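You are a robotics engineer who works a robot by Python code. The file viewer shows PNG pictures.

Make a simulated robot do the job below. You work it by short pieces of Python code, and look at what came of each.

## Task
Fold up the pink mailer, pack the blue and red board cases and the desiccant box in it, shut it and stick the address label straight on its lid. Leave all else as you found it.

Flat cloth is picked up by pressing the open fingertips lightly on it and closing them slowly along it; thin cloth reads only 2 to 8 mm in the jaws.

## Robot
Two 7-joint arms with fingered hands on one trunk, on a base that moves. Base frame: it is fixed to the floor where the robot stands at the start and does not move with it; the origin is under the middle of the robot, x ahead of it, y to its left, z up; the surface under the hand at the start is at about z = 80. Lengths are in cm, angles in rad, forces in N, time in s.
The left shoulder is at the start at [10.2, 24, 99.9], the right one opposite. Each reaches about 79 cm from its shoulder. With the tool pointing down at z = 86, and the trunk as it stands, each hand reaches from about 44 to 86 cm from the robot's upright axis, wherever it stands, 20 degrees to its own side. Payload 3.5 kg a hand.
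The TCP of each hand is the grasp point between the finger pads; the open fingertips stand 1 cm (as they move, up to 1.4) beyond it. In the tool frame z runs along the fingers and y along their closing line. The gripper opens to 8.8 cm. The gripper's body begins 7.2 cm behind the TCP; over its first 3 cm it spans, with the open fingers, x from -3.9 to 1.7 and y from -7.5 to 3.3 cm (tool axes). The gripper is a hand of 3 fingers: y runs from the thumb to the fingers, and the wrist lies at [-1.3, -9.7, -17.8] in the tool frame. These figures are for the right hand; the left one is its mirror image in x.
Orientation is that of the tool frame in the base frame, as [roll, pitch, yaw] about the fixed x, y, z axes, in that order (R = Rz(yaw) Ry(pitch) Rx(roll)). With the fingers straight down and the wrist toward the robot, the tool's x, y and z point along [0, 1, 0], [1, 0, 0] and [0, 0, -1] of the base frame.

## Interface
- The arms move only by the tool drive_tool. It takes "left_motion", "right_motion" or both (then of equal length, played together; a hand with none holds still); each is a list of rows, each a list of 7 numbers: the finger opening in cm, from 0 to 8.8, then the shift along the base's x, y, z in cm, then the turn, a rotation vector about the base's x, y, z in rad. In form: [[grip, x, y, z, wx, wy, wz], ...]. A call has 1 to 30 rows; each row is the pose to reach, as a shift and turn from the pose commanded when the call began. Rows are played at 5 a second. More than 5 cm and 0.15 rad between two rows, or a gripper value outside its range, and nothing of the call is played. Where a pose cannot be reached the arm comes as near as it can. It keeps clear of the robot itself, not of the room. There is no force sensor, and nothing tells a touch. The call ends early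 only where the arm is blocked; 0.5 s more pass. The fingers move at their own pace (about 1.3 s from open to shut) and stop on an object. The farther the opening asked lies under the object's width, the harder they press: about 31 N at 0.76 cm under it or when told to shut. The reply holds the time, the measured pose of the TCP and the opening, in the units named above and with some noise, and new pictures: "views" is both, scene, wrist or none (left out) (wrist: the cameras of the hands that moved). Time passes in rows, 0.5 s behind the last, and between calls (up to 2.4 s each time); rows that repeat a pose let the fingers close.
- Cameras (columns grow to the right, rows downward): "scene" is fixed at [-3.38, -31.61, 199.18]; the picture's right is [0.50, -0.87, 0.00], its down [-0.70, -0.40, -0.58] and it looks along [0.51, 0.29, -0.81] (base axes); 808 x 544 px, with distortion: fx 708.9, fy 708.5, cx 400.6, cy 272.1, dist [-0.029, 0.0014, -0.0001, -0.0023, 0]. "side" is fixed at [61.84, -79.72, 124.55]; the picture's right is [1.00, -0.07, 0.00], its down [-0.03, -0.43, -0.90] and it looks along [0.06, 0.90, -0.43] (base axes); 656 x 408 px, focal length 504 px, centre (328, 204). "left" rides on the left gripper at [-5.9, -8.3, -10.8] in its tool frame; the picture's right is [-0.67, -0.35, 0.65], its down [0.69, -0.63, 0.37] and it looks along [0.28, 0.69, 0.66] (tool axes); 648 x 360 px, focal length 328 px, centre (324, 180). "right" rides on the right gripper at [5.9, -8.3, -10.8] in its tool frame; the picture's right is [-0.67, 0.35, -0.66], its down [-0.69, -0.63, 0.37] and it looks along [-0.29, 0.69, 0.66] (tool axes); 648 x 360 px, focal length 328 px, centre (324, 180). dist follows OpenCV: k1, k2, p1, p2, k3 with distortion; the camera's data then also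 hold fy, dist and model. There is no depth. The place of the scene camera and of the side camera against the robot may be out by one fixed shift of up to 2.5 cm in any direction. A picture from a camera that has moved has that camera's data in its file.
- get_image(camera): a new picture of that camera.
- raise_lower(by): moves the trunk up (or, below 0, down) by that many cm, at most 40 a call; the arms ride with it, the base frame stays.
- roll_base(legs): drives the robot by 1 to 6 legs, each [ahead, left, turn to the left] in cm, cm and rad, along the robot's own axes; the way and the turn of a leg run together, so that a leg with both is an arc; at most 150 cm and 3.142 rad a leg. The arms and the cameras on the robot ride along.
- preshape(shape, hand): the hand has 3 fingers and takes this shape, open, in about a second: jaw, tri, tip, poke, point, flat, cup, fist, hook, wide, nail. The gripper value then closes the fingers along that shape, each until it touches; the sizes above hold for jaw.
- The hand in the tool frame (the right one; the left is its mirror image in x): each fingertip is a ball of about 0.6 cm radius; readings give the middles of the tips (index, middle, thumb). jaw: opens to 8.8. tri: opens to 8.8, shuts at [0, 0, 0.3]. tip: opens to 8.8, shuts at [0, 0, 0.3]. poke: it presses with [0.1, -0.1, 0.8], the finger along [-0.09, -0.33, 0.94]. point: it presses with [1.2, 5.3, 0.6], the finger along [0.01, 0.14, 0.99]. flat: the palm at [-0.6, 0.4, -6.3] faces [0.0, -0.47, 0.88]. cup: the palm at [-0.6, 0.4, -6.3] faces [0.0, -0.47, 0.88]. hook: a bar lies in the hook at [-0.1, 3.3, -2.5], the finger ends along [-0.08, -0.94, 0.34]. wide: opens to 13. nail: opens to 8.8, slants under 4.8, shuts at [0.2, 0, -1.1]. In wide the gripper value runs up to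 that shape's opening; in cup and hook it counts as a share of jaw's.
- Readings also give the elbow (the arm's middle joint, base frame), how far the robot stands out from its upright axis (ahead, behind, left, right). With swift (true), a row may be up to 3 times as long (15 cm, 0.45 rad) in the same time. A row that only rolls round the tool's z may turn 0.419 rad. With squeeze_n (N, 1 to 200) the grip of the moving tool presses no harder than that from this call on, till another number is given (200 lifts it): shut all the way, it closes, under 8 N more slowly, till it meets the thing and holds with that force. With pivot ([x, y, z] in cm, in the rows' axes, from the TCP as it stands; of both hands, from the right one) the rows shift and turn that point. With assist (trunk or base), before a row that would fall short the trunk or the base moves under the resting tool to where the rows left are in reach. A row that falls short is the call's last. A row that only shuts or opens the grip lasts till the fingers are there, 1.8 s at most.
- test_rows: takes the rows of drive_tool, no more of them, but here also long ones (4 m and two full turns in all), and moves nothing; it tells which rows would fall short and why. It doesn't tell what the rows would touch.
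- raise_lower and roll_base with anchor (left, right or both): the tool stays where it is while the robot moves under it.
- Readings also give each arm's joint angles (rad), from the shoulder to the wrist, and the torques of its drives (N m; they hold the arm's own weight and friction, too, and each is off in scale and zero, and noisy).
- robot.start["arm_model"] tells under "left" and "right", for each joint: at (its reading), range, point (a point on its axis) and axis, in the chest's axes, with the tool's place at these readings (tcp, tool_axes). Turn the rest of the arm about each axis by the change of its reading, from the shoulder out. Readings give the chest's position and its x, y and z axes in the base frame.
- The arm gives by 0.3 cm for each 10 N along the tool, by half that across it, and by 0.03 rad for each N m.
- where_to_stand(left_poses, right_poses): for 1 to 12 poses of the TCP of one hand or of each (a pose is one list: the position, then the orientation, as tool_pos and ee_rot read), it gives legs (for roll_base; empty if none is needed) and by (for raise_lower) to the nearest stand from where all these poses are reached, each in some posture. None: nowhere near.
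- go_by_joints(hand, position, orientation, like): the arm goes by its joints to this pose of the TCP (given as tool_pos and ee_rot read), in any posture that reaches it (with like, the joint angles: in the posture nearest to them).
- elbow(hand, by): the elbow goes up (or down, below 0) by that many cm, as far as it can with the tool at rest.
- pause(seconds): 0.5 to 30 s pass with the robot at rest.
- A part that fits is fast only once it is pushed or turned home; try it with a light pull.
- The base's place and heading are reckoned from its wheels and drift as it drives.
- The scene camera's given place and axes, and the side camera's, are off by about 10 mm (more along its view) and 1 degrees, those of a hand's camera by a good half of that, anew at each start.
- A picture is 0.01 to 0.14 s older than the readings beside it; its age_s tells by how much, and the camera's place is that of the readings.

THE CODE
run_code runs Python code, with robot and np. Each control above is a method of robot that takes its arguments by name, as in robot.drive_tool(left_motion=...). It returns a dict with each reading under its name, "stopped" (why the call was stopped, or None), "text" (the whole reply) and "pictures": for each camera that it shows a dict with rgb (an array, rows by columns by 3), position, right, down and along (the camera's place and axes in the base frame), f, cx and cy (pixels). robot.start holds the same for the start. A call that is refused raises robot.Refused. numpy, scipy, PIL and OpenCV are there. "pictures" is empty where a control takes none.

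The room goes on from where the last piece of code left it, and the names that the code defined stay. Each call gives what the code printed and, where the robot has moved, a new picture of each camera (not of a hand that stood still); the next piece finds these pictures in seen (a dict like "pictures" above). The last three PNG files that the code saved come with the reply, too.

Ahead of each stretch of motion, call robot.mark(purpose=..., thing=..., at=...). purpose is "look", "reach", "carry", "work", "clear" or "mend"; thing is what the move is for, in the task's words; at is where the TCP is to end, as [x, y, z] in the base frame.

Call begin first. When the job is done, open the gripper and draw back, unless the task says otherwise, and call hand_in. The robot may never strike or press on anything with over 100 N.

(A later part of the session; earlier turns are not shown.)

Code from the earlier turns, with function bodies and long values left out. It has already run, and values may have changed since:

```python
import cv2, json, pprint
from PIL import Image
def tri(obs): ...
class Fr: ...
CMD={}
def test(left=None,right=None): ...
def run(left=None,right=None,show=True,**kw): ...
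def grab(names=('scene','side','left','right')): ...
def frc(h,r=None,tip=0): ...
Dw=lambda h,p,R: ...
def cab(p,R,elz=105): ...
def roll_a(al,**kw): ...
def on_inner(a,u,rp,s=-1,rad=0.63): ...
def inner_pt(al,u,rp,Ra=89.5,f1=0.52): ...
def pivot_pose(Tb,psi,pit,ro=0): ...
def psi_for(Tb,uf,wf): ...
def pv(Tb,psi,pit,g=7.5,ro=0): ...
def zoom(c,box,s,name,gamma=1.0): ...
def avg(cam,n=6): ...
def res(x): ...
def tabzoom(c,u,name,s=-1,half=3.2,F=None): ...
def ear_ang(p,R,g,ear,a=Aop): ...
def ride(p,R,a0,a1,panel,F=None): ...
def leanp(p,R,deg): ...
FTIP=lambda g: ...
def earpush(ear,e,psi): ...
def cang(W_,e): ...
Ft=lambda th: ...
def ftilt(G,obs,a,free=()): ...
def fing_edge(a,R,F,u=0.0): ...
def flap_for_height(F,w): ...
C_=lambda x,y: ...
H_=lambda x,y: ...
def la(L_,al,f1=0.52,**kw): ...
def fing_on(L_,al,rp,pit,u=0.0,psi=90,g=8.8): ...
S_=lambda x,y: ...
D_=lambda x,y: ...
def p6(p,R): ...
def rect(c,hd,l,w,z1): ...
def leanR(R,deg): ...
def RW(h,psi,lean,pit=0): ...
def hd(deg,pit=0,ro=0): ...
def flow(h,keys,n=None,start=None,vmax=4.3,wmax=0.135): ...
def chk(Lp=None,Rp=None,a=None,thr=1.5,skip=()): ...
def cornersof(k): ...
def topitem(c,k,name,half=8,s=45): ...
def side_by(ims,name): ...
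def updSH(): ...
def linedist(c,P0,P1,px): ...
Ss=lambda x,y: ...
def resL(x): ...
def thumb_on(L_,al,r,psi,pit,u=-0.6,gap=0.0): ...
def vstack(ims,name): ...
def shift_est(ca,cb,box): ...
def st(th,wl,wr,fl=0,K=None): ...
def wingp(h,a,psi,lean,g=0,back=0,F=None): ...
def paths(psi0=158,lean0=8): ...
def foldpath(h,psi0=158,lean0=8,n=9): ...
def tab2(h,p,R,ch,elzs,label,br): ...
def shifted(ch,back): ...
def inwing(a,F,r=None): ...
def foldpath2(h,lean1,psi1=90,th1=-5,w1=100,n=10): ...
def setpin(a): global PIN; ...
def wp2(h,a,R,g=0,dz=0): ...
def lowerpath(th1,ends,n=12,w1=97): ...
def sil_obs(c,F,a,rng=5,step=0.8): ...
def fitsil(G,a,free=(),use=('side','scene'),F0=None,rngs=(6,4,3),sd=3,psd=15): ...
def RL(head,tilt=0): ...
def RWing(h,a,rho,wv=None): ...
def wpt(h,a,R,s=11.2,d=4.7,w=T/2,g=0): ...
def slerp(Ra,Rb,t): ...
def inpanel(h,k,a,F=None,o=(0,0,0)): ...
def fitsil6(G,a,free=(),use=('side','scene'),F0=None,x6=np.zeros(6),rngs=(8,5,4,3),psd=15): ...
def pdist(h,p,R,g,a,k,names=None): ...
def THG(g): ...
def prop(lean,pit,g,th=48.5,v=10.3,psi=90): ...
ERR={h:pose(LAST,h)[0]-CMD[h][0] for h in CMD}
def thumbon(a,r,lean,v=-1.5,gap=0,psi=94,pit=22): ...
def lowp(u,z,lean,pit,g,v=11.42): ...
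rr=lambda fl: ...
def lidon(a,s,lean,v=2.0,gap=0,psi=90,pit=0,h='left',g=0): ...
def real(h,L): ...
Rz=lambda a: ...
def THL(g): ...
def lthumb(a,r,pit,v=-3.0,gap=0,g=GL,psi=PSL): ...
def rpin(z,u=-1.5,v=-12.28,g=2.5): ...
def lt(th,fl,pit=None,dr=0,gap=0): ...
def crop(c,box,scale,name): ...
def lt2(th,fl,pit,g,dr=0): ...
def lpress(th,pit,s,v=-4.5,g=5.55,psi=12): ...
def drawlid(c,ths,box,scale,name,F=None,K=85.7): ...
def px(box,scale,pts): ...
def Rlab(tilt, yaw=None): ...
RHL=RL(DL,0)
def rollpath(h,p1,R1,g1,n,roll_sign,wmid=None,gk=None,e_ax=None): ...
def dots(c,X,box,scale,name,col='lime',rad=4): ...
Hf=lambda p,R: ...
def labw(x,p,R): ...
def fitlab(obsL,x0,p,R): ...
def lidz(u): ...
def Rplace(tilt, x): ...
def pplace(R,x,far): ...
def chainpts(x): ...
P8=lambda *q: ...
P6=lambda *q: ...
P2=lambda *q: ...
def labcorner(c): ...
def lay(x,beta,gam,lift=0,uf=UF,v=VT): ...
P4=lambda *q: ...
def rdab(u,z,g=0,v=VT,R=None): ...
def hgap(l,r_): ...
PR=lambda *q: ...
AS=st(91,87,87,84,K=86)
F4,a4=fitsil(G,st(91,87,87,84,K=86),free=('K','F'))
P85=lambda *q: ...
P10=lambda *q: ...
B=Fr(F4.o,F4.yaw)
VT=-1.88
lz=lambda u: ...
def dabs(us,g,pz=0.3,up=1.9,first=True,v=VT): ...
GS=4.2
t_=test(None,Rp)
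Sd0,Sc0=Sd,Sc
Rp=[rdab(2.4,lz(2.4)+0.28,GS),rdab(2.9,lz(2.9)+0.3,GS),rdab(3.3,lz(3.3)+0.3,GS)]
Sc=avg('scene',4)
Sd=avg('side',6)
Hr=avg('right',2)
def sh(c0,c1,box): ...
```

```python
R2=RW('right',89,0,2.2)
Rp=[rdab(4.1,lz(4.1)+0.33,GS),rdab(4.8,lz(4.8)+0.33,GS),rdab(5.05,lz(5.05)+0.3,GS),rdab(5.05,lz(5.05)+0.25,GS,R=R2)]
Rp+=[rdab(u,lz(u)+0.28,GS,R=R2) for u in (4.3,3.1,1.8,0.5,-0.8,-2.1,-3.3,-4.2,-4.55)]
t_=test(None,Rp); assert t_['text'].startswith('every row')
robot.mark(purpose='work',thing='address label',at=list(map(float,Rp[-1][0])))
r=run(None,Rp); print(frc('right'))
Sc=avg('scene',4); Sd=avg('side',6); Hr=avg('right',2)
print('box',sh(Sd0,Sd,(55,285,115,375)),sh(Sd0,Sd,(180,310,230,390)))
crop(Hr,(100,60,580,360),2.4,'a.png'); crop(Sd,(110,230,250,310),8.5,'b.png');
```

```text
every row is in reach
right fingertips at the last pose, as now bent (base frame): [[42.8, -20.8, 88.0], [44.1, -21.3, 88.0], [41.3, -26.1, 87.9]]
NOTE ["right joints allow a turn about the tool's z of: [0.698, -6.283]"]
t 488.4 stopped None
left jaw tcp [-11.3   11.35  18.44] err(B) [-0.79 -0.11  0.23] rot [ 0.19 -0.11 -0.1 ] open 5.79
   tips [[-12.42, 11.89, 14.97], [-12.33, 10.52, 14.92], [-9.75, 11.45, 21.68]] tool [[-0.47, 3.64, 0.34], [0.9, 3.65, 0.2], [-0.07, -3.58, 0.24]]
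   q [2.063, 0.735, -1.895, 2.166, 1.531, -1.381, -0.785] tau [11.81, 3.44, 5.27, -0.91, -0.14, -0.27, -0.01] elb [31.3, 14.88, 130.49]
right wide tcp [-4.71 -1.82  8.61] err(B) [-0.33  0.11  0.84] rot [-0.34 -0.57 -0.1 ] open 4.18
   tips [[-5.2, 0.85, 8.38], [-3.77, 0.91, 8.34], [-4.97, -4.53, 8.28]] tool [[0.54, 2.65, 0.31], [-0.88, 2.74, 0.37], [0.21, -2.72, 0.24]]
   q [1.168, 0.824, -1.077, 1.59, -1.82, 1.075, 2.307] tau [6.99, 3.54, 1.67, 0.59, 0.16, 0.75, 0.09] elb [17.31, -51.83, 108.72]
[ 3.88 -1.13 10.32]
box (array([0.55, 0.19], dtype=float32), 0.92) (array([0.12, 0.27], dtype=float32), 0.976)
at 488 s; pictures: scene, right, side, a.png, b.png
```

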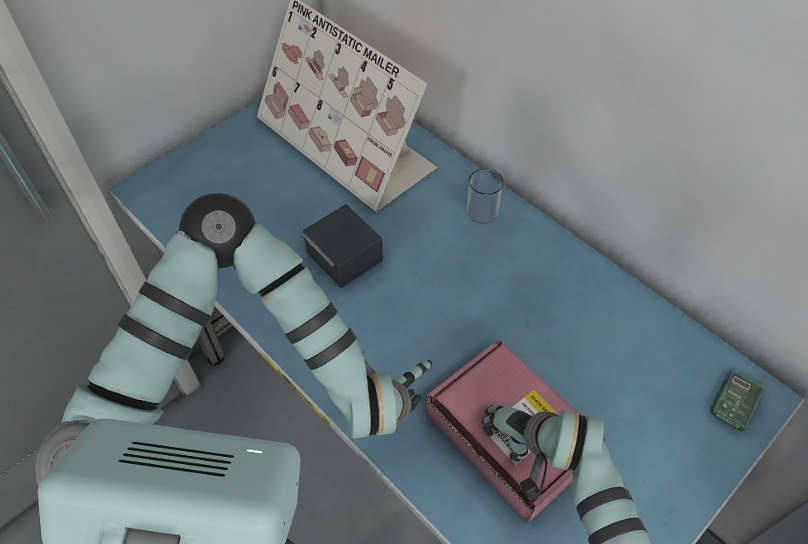

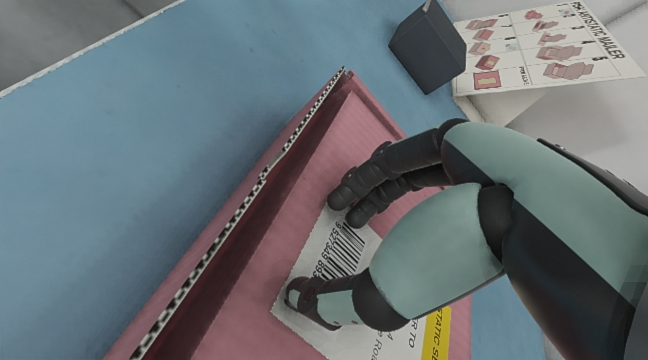

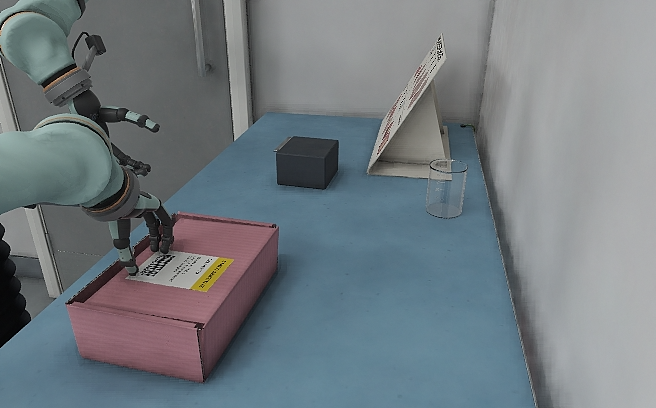

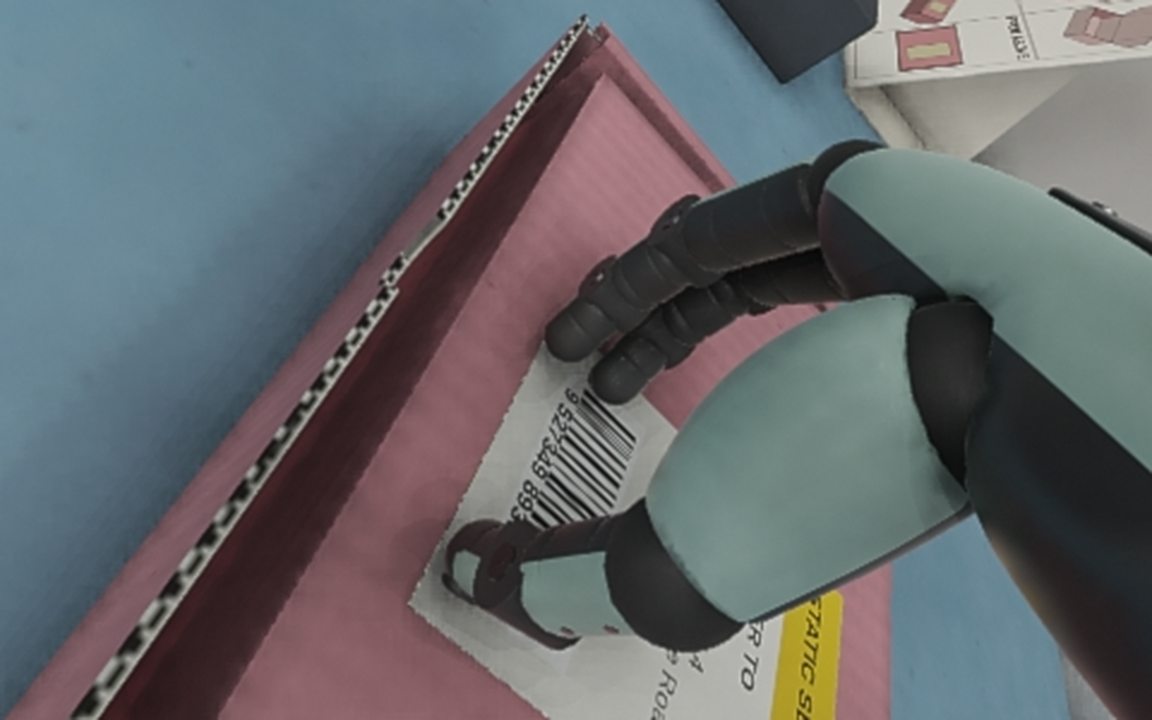

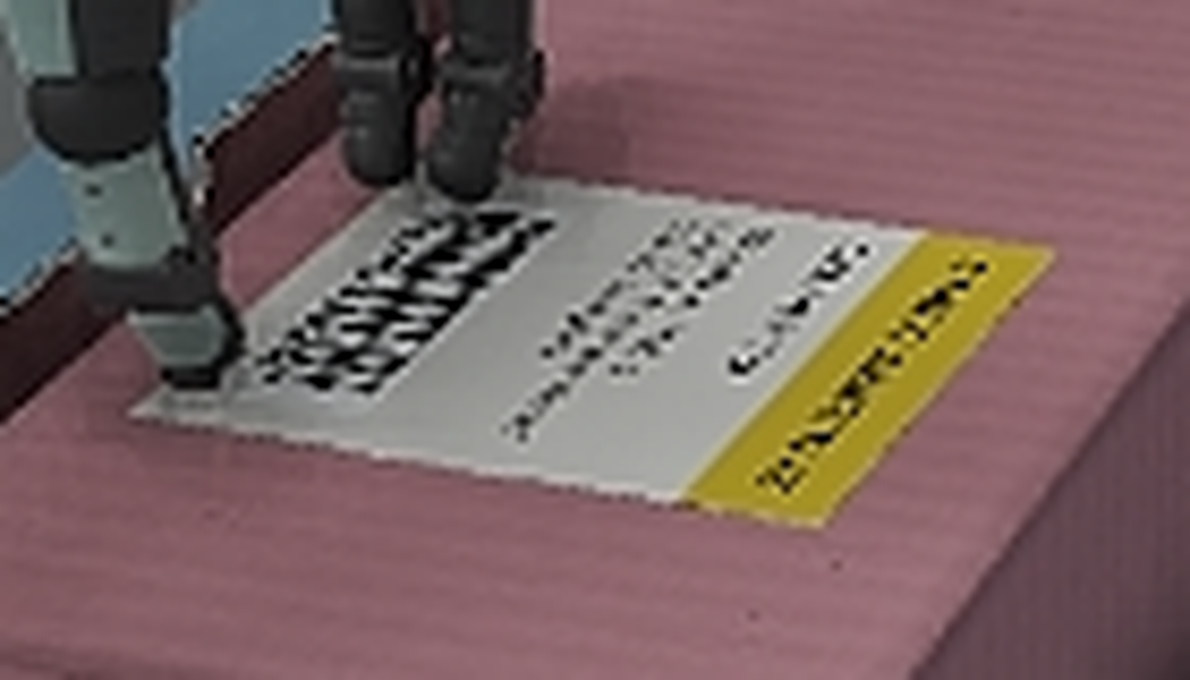

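```python
pr,Rr=CMD['right']; pl,Rl=CMD['left']
Rp=flow('right',[(pr+[0,0,2.5],Rr,GS),(B.w((-6.5,-6,15)),Rr,GS),(B.w((-10,-17,22)),RW('right',80,0,8),GS)],n=8); Rp=[(p,R,GS if i<2 else 8.8) for i,(p,R,g) in enumerate(Rp)]
Lp=flow('left',[(B.w((-11,24,22))-ERR['left'],Rlab(14)@RHL,8.8)],n=8); Lp=[(p,R,8.8) for p,R,g in Lp]
chk(real('left',Lp),real('right',Rp),AS,thr=9); print([cab(p,R,105) for p,R,g in Rp]); t_=test(Lp,Rp)
```

```text
0 L [-11.1  12.5  18.7] Dw32 ['F:mitip 6.74', 'lid:mitip 7.83', 'flap:mitip 7.86', 'FL:mitip 6.93', 'L:mitip 6.85', 'L1:mitip 7.06', 'L2:mitip 7.10', 'WL:mitip 8.29']  R [-4.7 -1.8 10. ] Dw46 ['base:thtip 8.89', 'F:ixtip 3.42', 'lid:thtip 1.49', 'flap:ixtip 2.48', 'FR:thtip 7.10', 'R:thtip 7.42', 'R1:thtip 6.86', 'R2:thtip 6.86', 'WR:thtip 6.40']
1 L [-11.1  14.2  19.2] Dw32 ['F:mitip 7.21', 'lid:mitip 8.38', 'flap:mitip 8.50', 'FL:mitip 7.39', 'L:mitip 7.19', 'L1:mitip 7.38', 'L2:mitip 7.55', 'WL:mitip 8.80']  R [-5.2 -2.8 12.6] Dw44 ['F:thtip 4.92', 'lid:thtip 4.09', 'flap:thtip 4.46', 'FR:thtip 7.37', 'R:thtip 7.51', 'R1:thtip 7.05', 'R2:thtip 7.05', 'WR:thtip 6.82']
2 L [-11.1  16.   19.7] Dw31 ['F:mitip 8.04', 'FL:mitip 8.21', 'L:mitip 7.92', 'L1:mitip 8.09', 'L2:mitip 8.37']  R [-6.5 -5.3 14.8] Dw42 ['F:thtip 6.30', 'lid:thtip 6.28', 'flap:thtip 6.31', 'FR:thtip 6.44', 'R:thtip 6.19', 'R1:thtip 6.08', 'R2:thtip 6.08', 'WR:thtip 6.37']
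3 L [-11.1  17.8  20.2] Dw30 ['L:mitip 8.95']  R [-7.5 -7.6 16.7] Dw40 ['F:thtip 7.92', 'lid:thtip 8.24', 'flap:thtip 8.30', 'FR:thtip 8.07', 'R:thtip 7.65', 'R1:thtip 7.65', 'R2:thtip 7.73', 'WR:thtip 8.30']
4 L [-11.   19.6  20.7] Dw29 []  R [ -8.4 -10.   18.5] Dw38 []
5 L [-11.   21.3  21.2] Dw29 []  R [ -9.2 -12.6  20.2] Dw37 []
6 L [-11.   23.1  21.7] Dw28 []  R [ -9.9 -15.4  21.7] Dw35 []
7 L [-11.  24.  22.] Dw28 []  R [-10.3 -16.9  22.3] Dw35 []
[16.9, 16.3, 14.6, 13.1, 11.8, 10.7, 9.9, 9.6]
every row is in reach
left fingertips at the last pose, as now bent (base frame): [[44.7, 3.8, 98.6], [44.4, 2.4, 98.5], [46.1, 2.7, 105.6]]
right fingertips at the last pose, as now bent (base frame): [[33.0, -33.2, 102.5], [34.2, -33.9, 102.5], [30.6, -38.1, 101.8]]
at 488 s; pictures: scene, side
```

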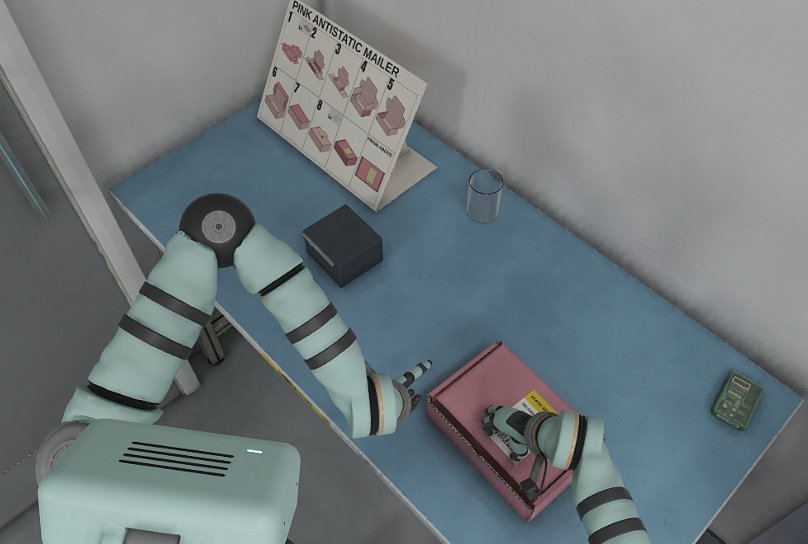

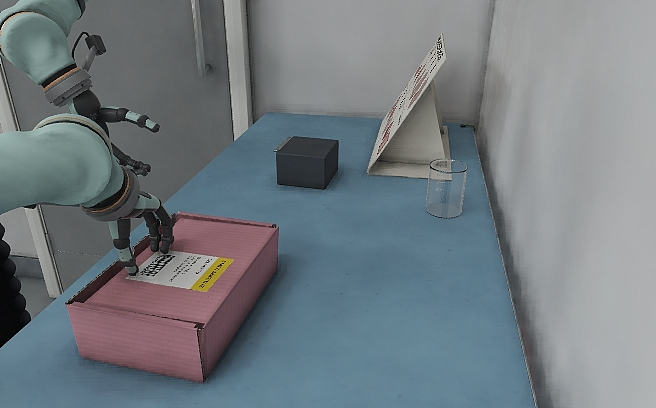

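```python
Rp=flow('right',[(pr+[0,0,2.5],Rr,GS),(B.w((-6.0,-4.5,15)),Rr,GS),(B.w((-10,-12,23)),RW('right',84,0,2),GS)],n=7); Rp=[(p,R,GS if i<2 else 8.8) for i,(p,R,g) in enumerate(Rp)]
Lp=flow('left',[(B.w((-9,24,21))-ERR['left'],Rlab(14)@RHL,8.8)],n=7); Lp=[(p,R,8.8) for p,R,g in Lp]
print([cab(p,R,108) for p,R,g in Rp],[Dw('left',p,R) for p,R,g in Lp]); t_=test(Lp,Rp); assert t_['text'].startswith('every row')
robot.mark(purpose='clear',thing='pink mailer',at=list(map(float,Rp[-1][0])))
r=run(Lp,Rp)
G=grab(); F5,a5=fitsil(G,st(91,87,87,84,K=86),free=('K','F','L','R'))
Sc=avg('scene',8); Sd=avg('side',8); Hr=avg('right',2); Hl=avg('left',2)
crop(Sc,(415,330,615,530),5.5,'a.png'); crop(Sd,(55,200,295,395),4.8,'b.png'); crop(Hr,(0,0,648,360),1.9,'c.png');
```

```text
[18.1, 17.5, 16.3, 15.4, 14.6, 13.8, 13.5] [33.1, 32.4, 31.8, 31.4, 31.1, 30.9, 30.9]
every row is in reach
left fingertips at the last pose, as now bent (base frame): [[46.5, 3.1, 97.6], [46.3, 1.7, 97.5], [48.0, 2.1, 104.6]]
right fingertips at the last pose, as now bent (base frame): [[34.4, -28.5, 103.2], [35.7, -29.1, 103.2], [32.4, -33.5, 103.1]]
NOTE ["left joints allow a turn about the tool's z of: [2.094, -3.316]", "right joints allow a turn about the tool's z of: [0.349, -5.76]"]
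t 490.3 stopped None
left jaw tcp [-8.97 23.99 20.95] err(B) [-0.57 -0.06  0.17] rot [-0.16 -0.12 -0.19] open 8.57
   tips [[-10.02, 24.53, 16.15], [-9.68, 23.15, 16.04], [-7.64, 24.05, 25.77]] tool [[-0.52, 4.91, 0.22], [0.9, 4.94, 0.34], [-0.03, -5.0, 0.14]]
   q [1.983, 1.175, -1.962, 2.274, 1.218, -1.26, -1.025] tau [10.68, 1.49, 5.36, -0.73, -0.2, -0.3, 0.0] elb [27.75, 27.94, 129.43]
right wide tcp [-10.41 -11.88  23.26] err(B) [-0.41  0.12  0.26] rot [-0.08 -0.62 -0.09] open 8.88
   tips [[-10.5, -6.8, 23.31], [-9.01, -6.95, 23.13], [-10.96, -16.98, 23.01]] tool [[0.63, 5.04, 0.12], [-0.87, 5.04, 0.32], [0.01, -5.14, 0.07]]
   q [1.189, 1.304, -0.836, 2.049, -1.653, 1.234, 2.47] tau [10.29, 5.48, 6.21, -1.28, 0.22, -0.18, -0.02] elb [8.85, -59.81, 117.13]
n 391 rms 0.58 vs B [-0.   -0.01  0.  ] 0.03 {'K': 84.8, 'F': 86.2, 'L': 88.1, 'R': 89.2} theta 89.8
at 490 s; pictures: scene, right, left, side, a.png, b.png, c.png
```

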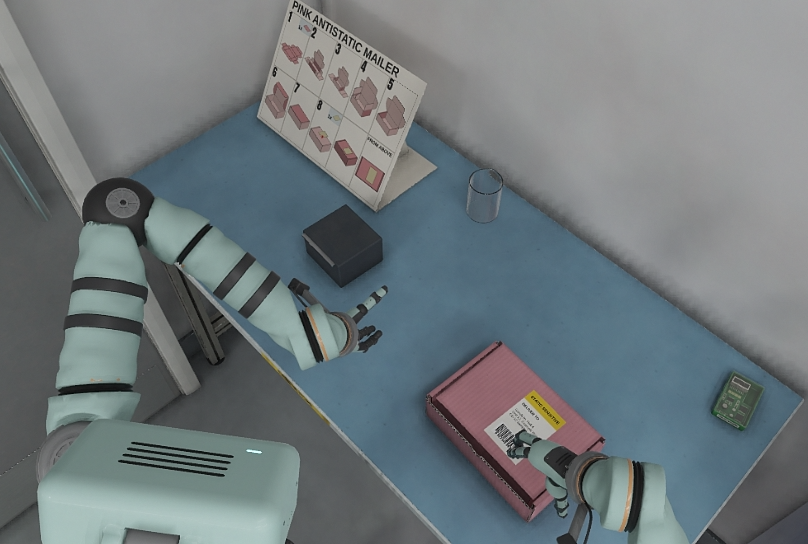

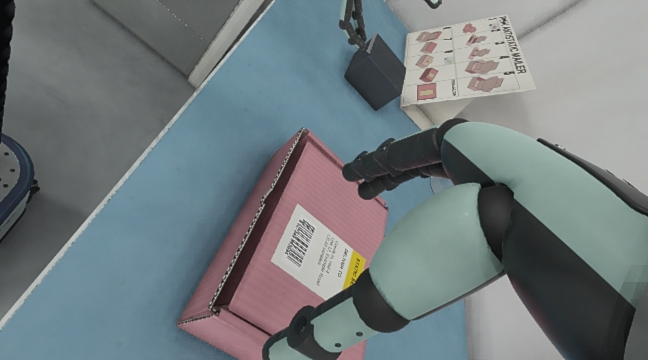

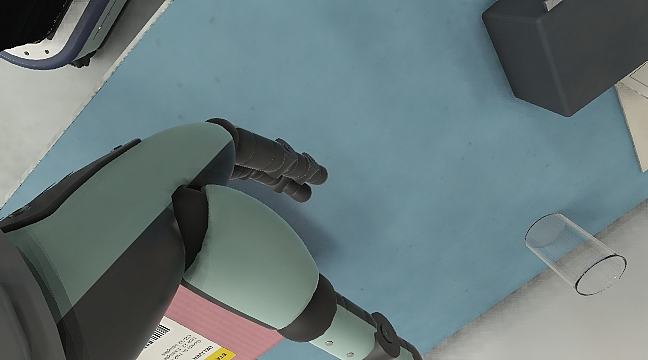

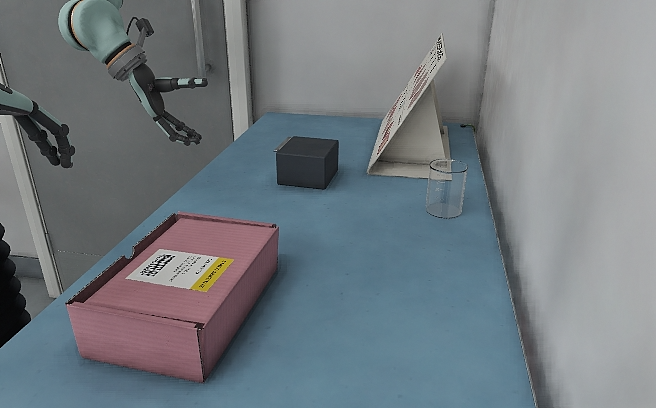

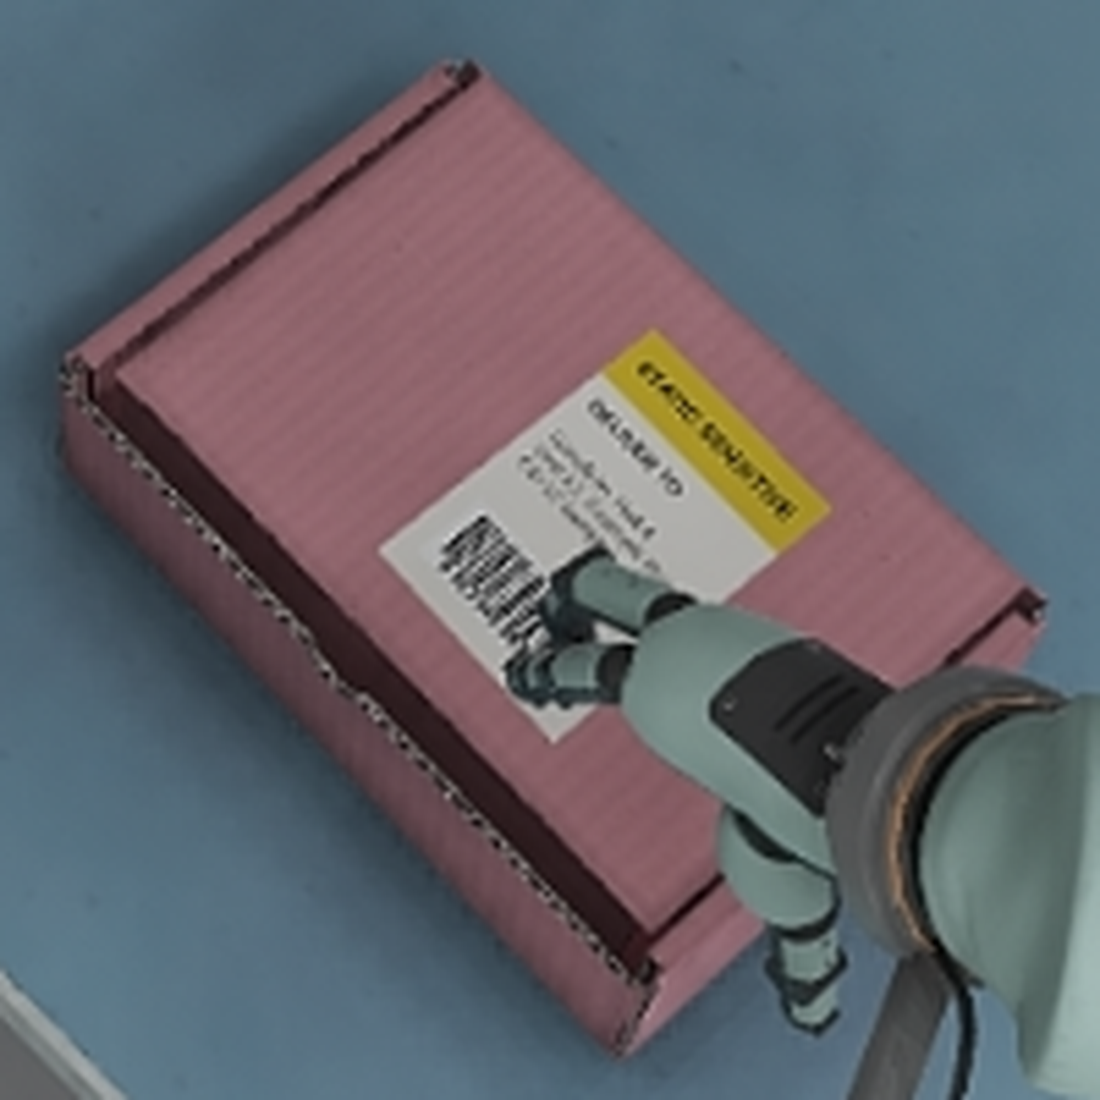

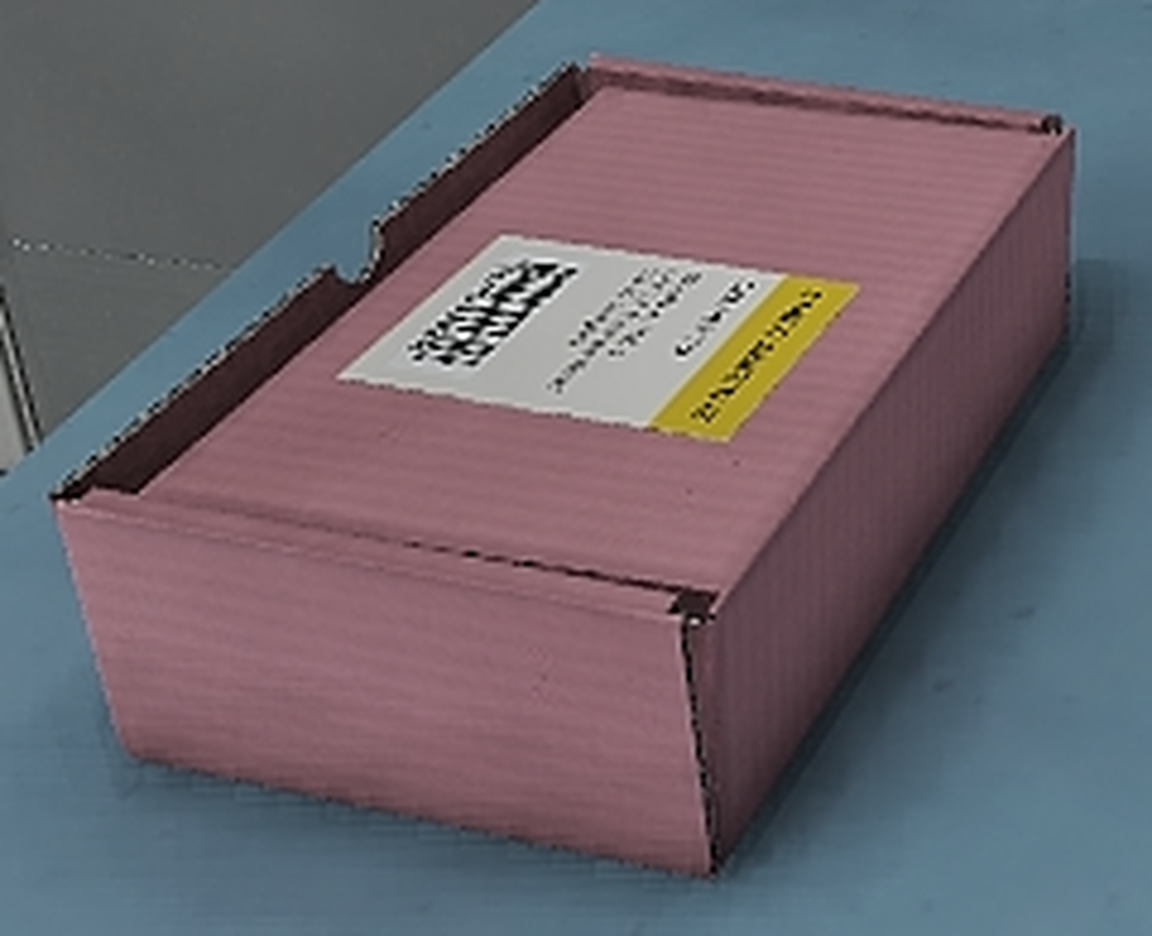

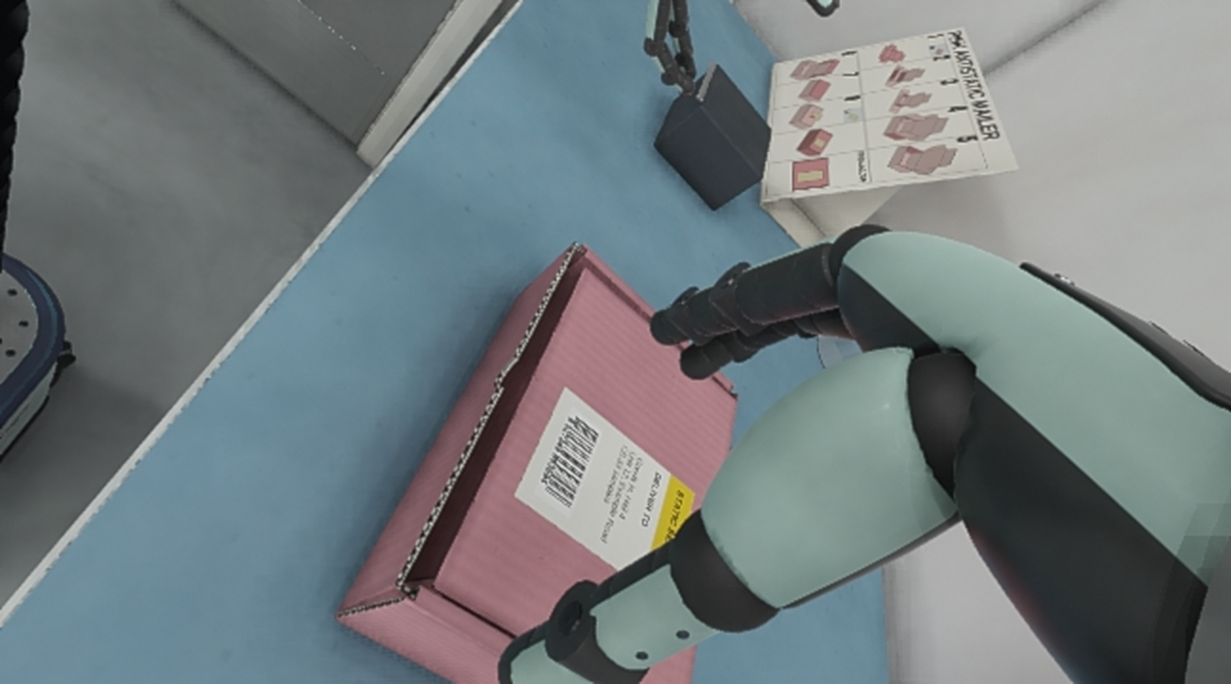

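```python
Sc=avg('scene',8); Sd=avg('side',8)
Pc=lambda *q:px((415,330),5.5,[q])[0]; Ps=lambda *q:px((55,200),4.8,[q])[0]
C=np.array([F5.l(tri([(Sc,Pc(*a_)),(Sd,Ps(*b_))])[0]) for a_,b_ in [((378,552),(500,236)),((553,744),(335,379)),((833,509),(730,442)),((653,328),(862,284))]]); print(C.round(2))
print('label angle to box',np.degrees(np.arctan2(*(C[2:].mean(0)-C[:2].mean(0))[[1,0]])).round(2))
S0=robot.start['pictures']['scene']; S0={'rgb':np.asarray(S0['rgb']).astype(np.uint8)}
for k,bx in dict(card=(260,20,440,200),beaker=(460,160,510,228),green=(705,365,770,435),dispenser=(345,235,390,292)).items(): print(k,sh(S0,Sc,bx))
im=Image.new('RGB',(808,1088)); im.paste(Image.fromarray(S0['rgb']),(0,0)); im.paste(Image.fromarray(Sc['rgb']),(0,544)); im.save('a.png')
G=grab(); F6_,a6_=fitsil(G,st(91,87,87,84,K=85),free=('K','F','L','R'))
drawlid(Sd,(86,90,92),(60,195,300,395),4.5,'b.png',F=F6_,K=85);
```

```text
[[-5.17  2.01  7.63]
 [-5.4  -5.53  7.61]
 [ 6.03 -5.83  7.93]
 [ 6.2   1.78  8.  ]]
label angle to box -1.33
card (array([-0.06,  0.08], dtype=float32), 0.946)
beaker (array([ 0.35, -0.86], dtype=float32), 0.766)
green (array([-0.17,  0.  ], dtype=float32), 0.958)
dispenser fail
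n 373 rms 0.56 vs B [-0.   -0.01  0.  ] 0.02 {'K': 84.9, 'F': 86.2, 'L': 88.2, 'R': 89.2} theta 90.9
at 490 s; pictures: a.png, b.png
```

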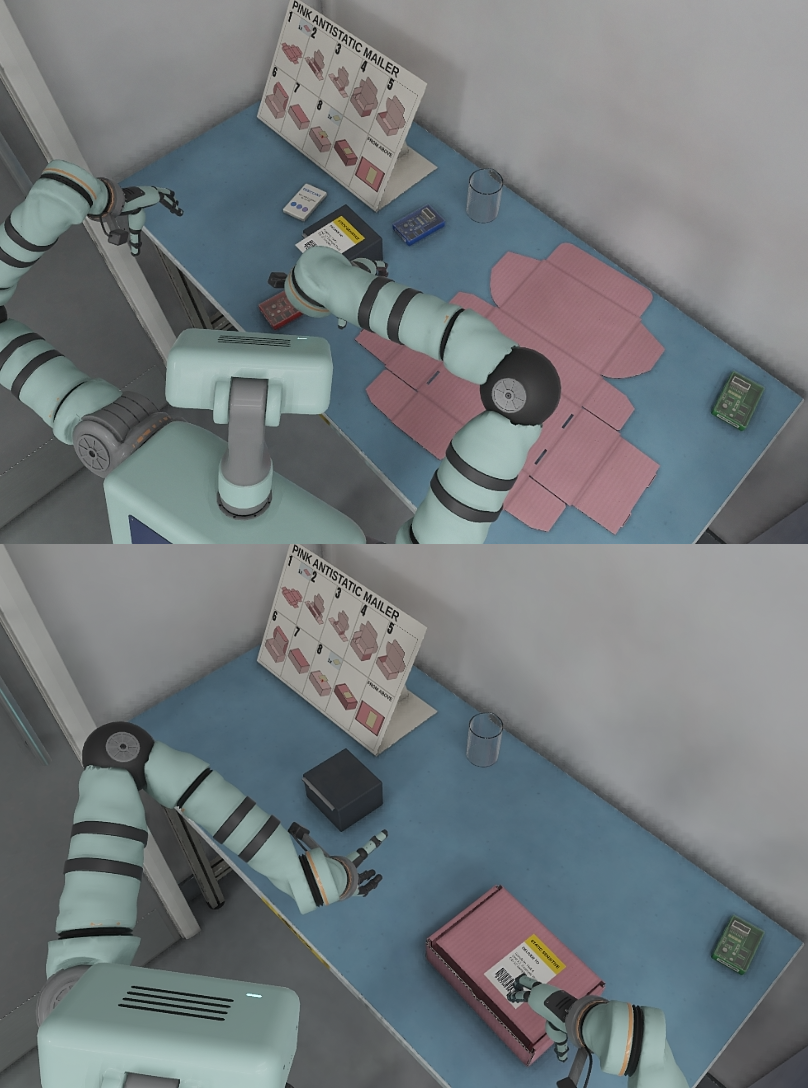

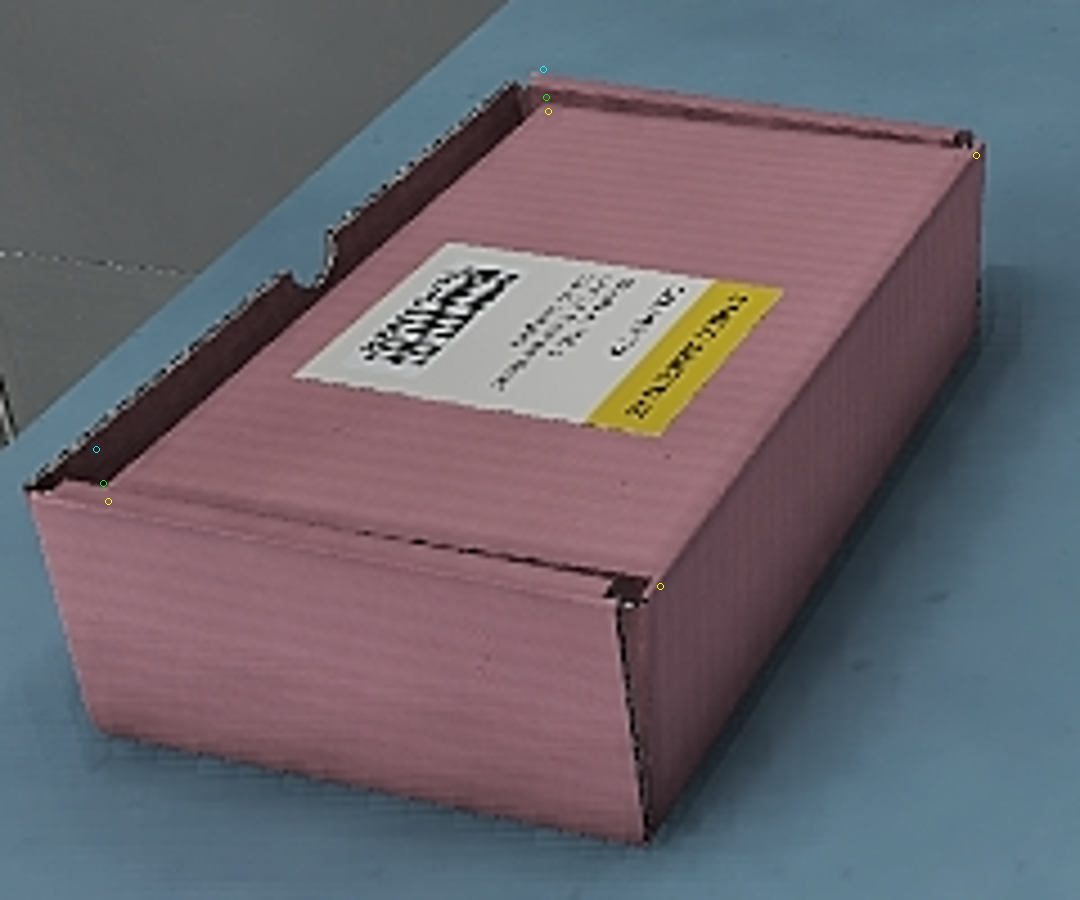

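Request:
hand_in()

```text
Handed in.
```

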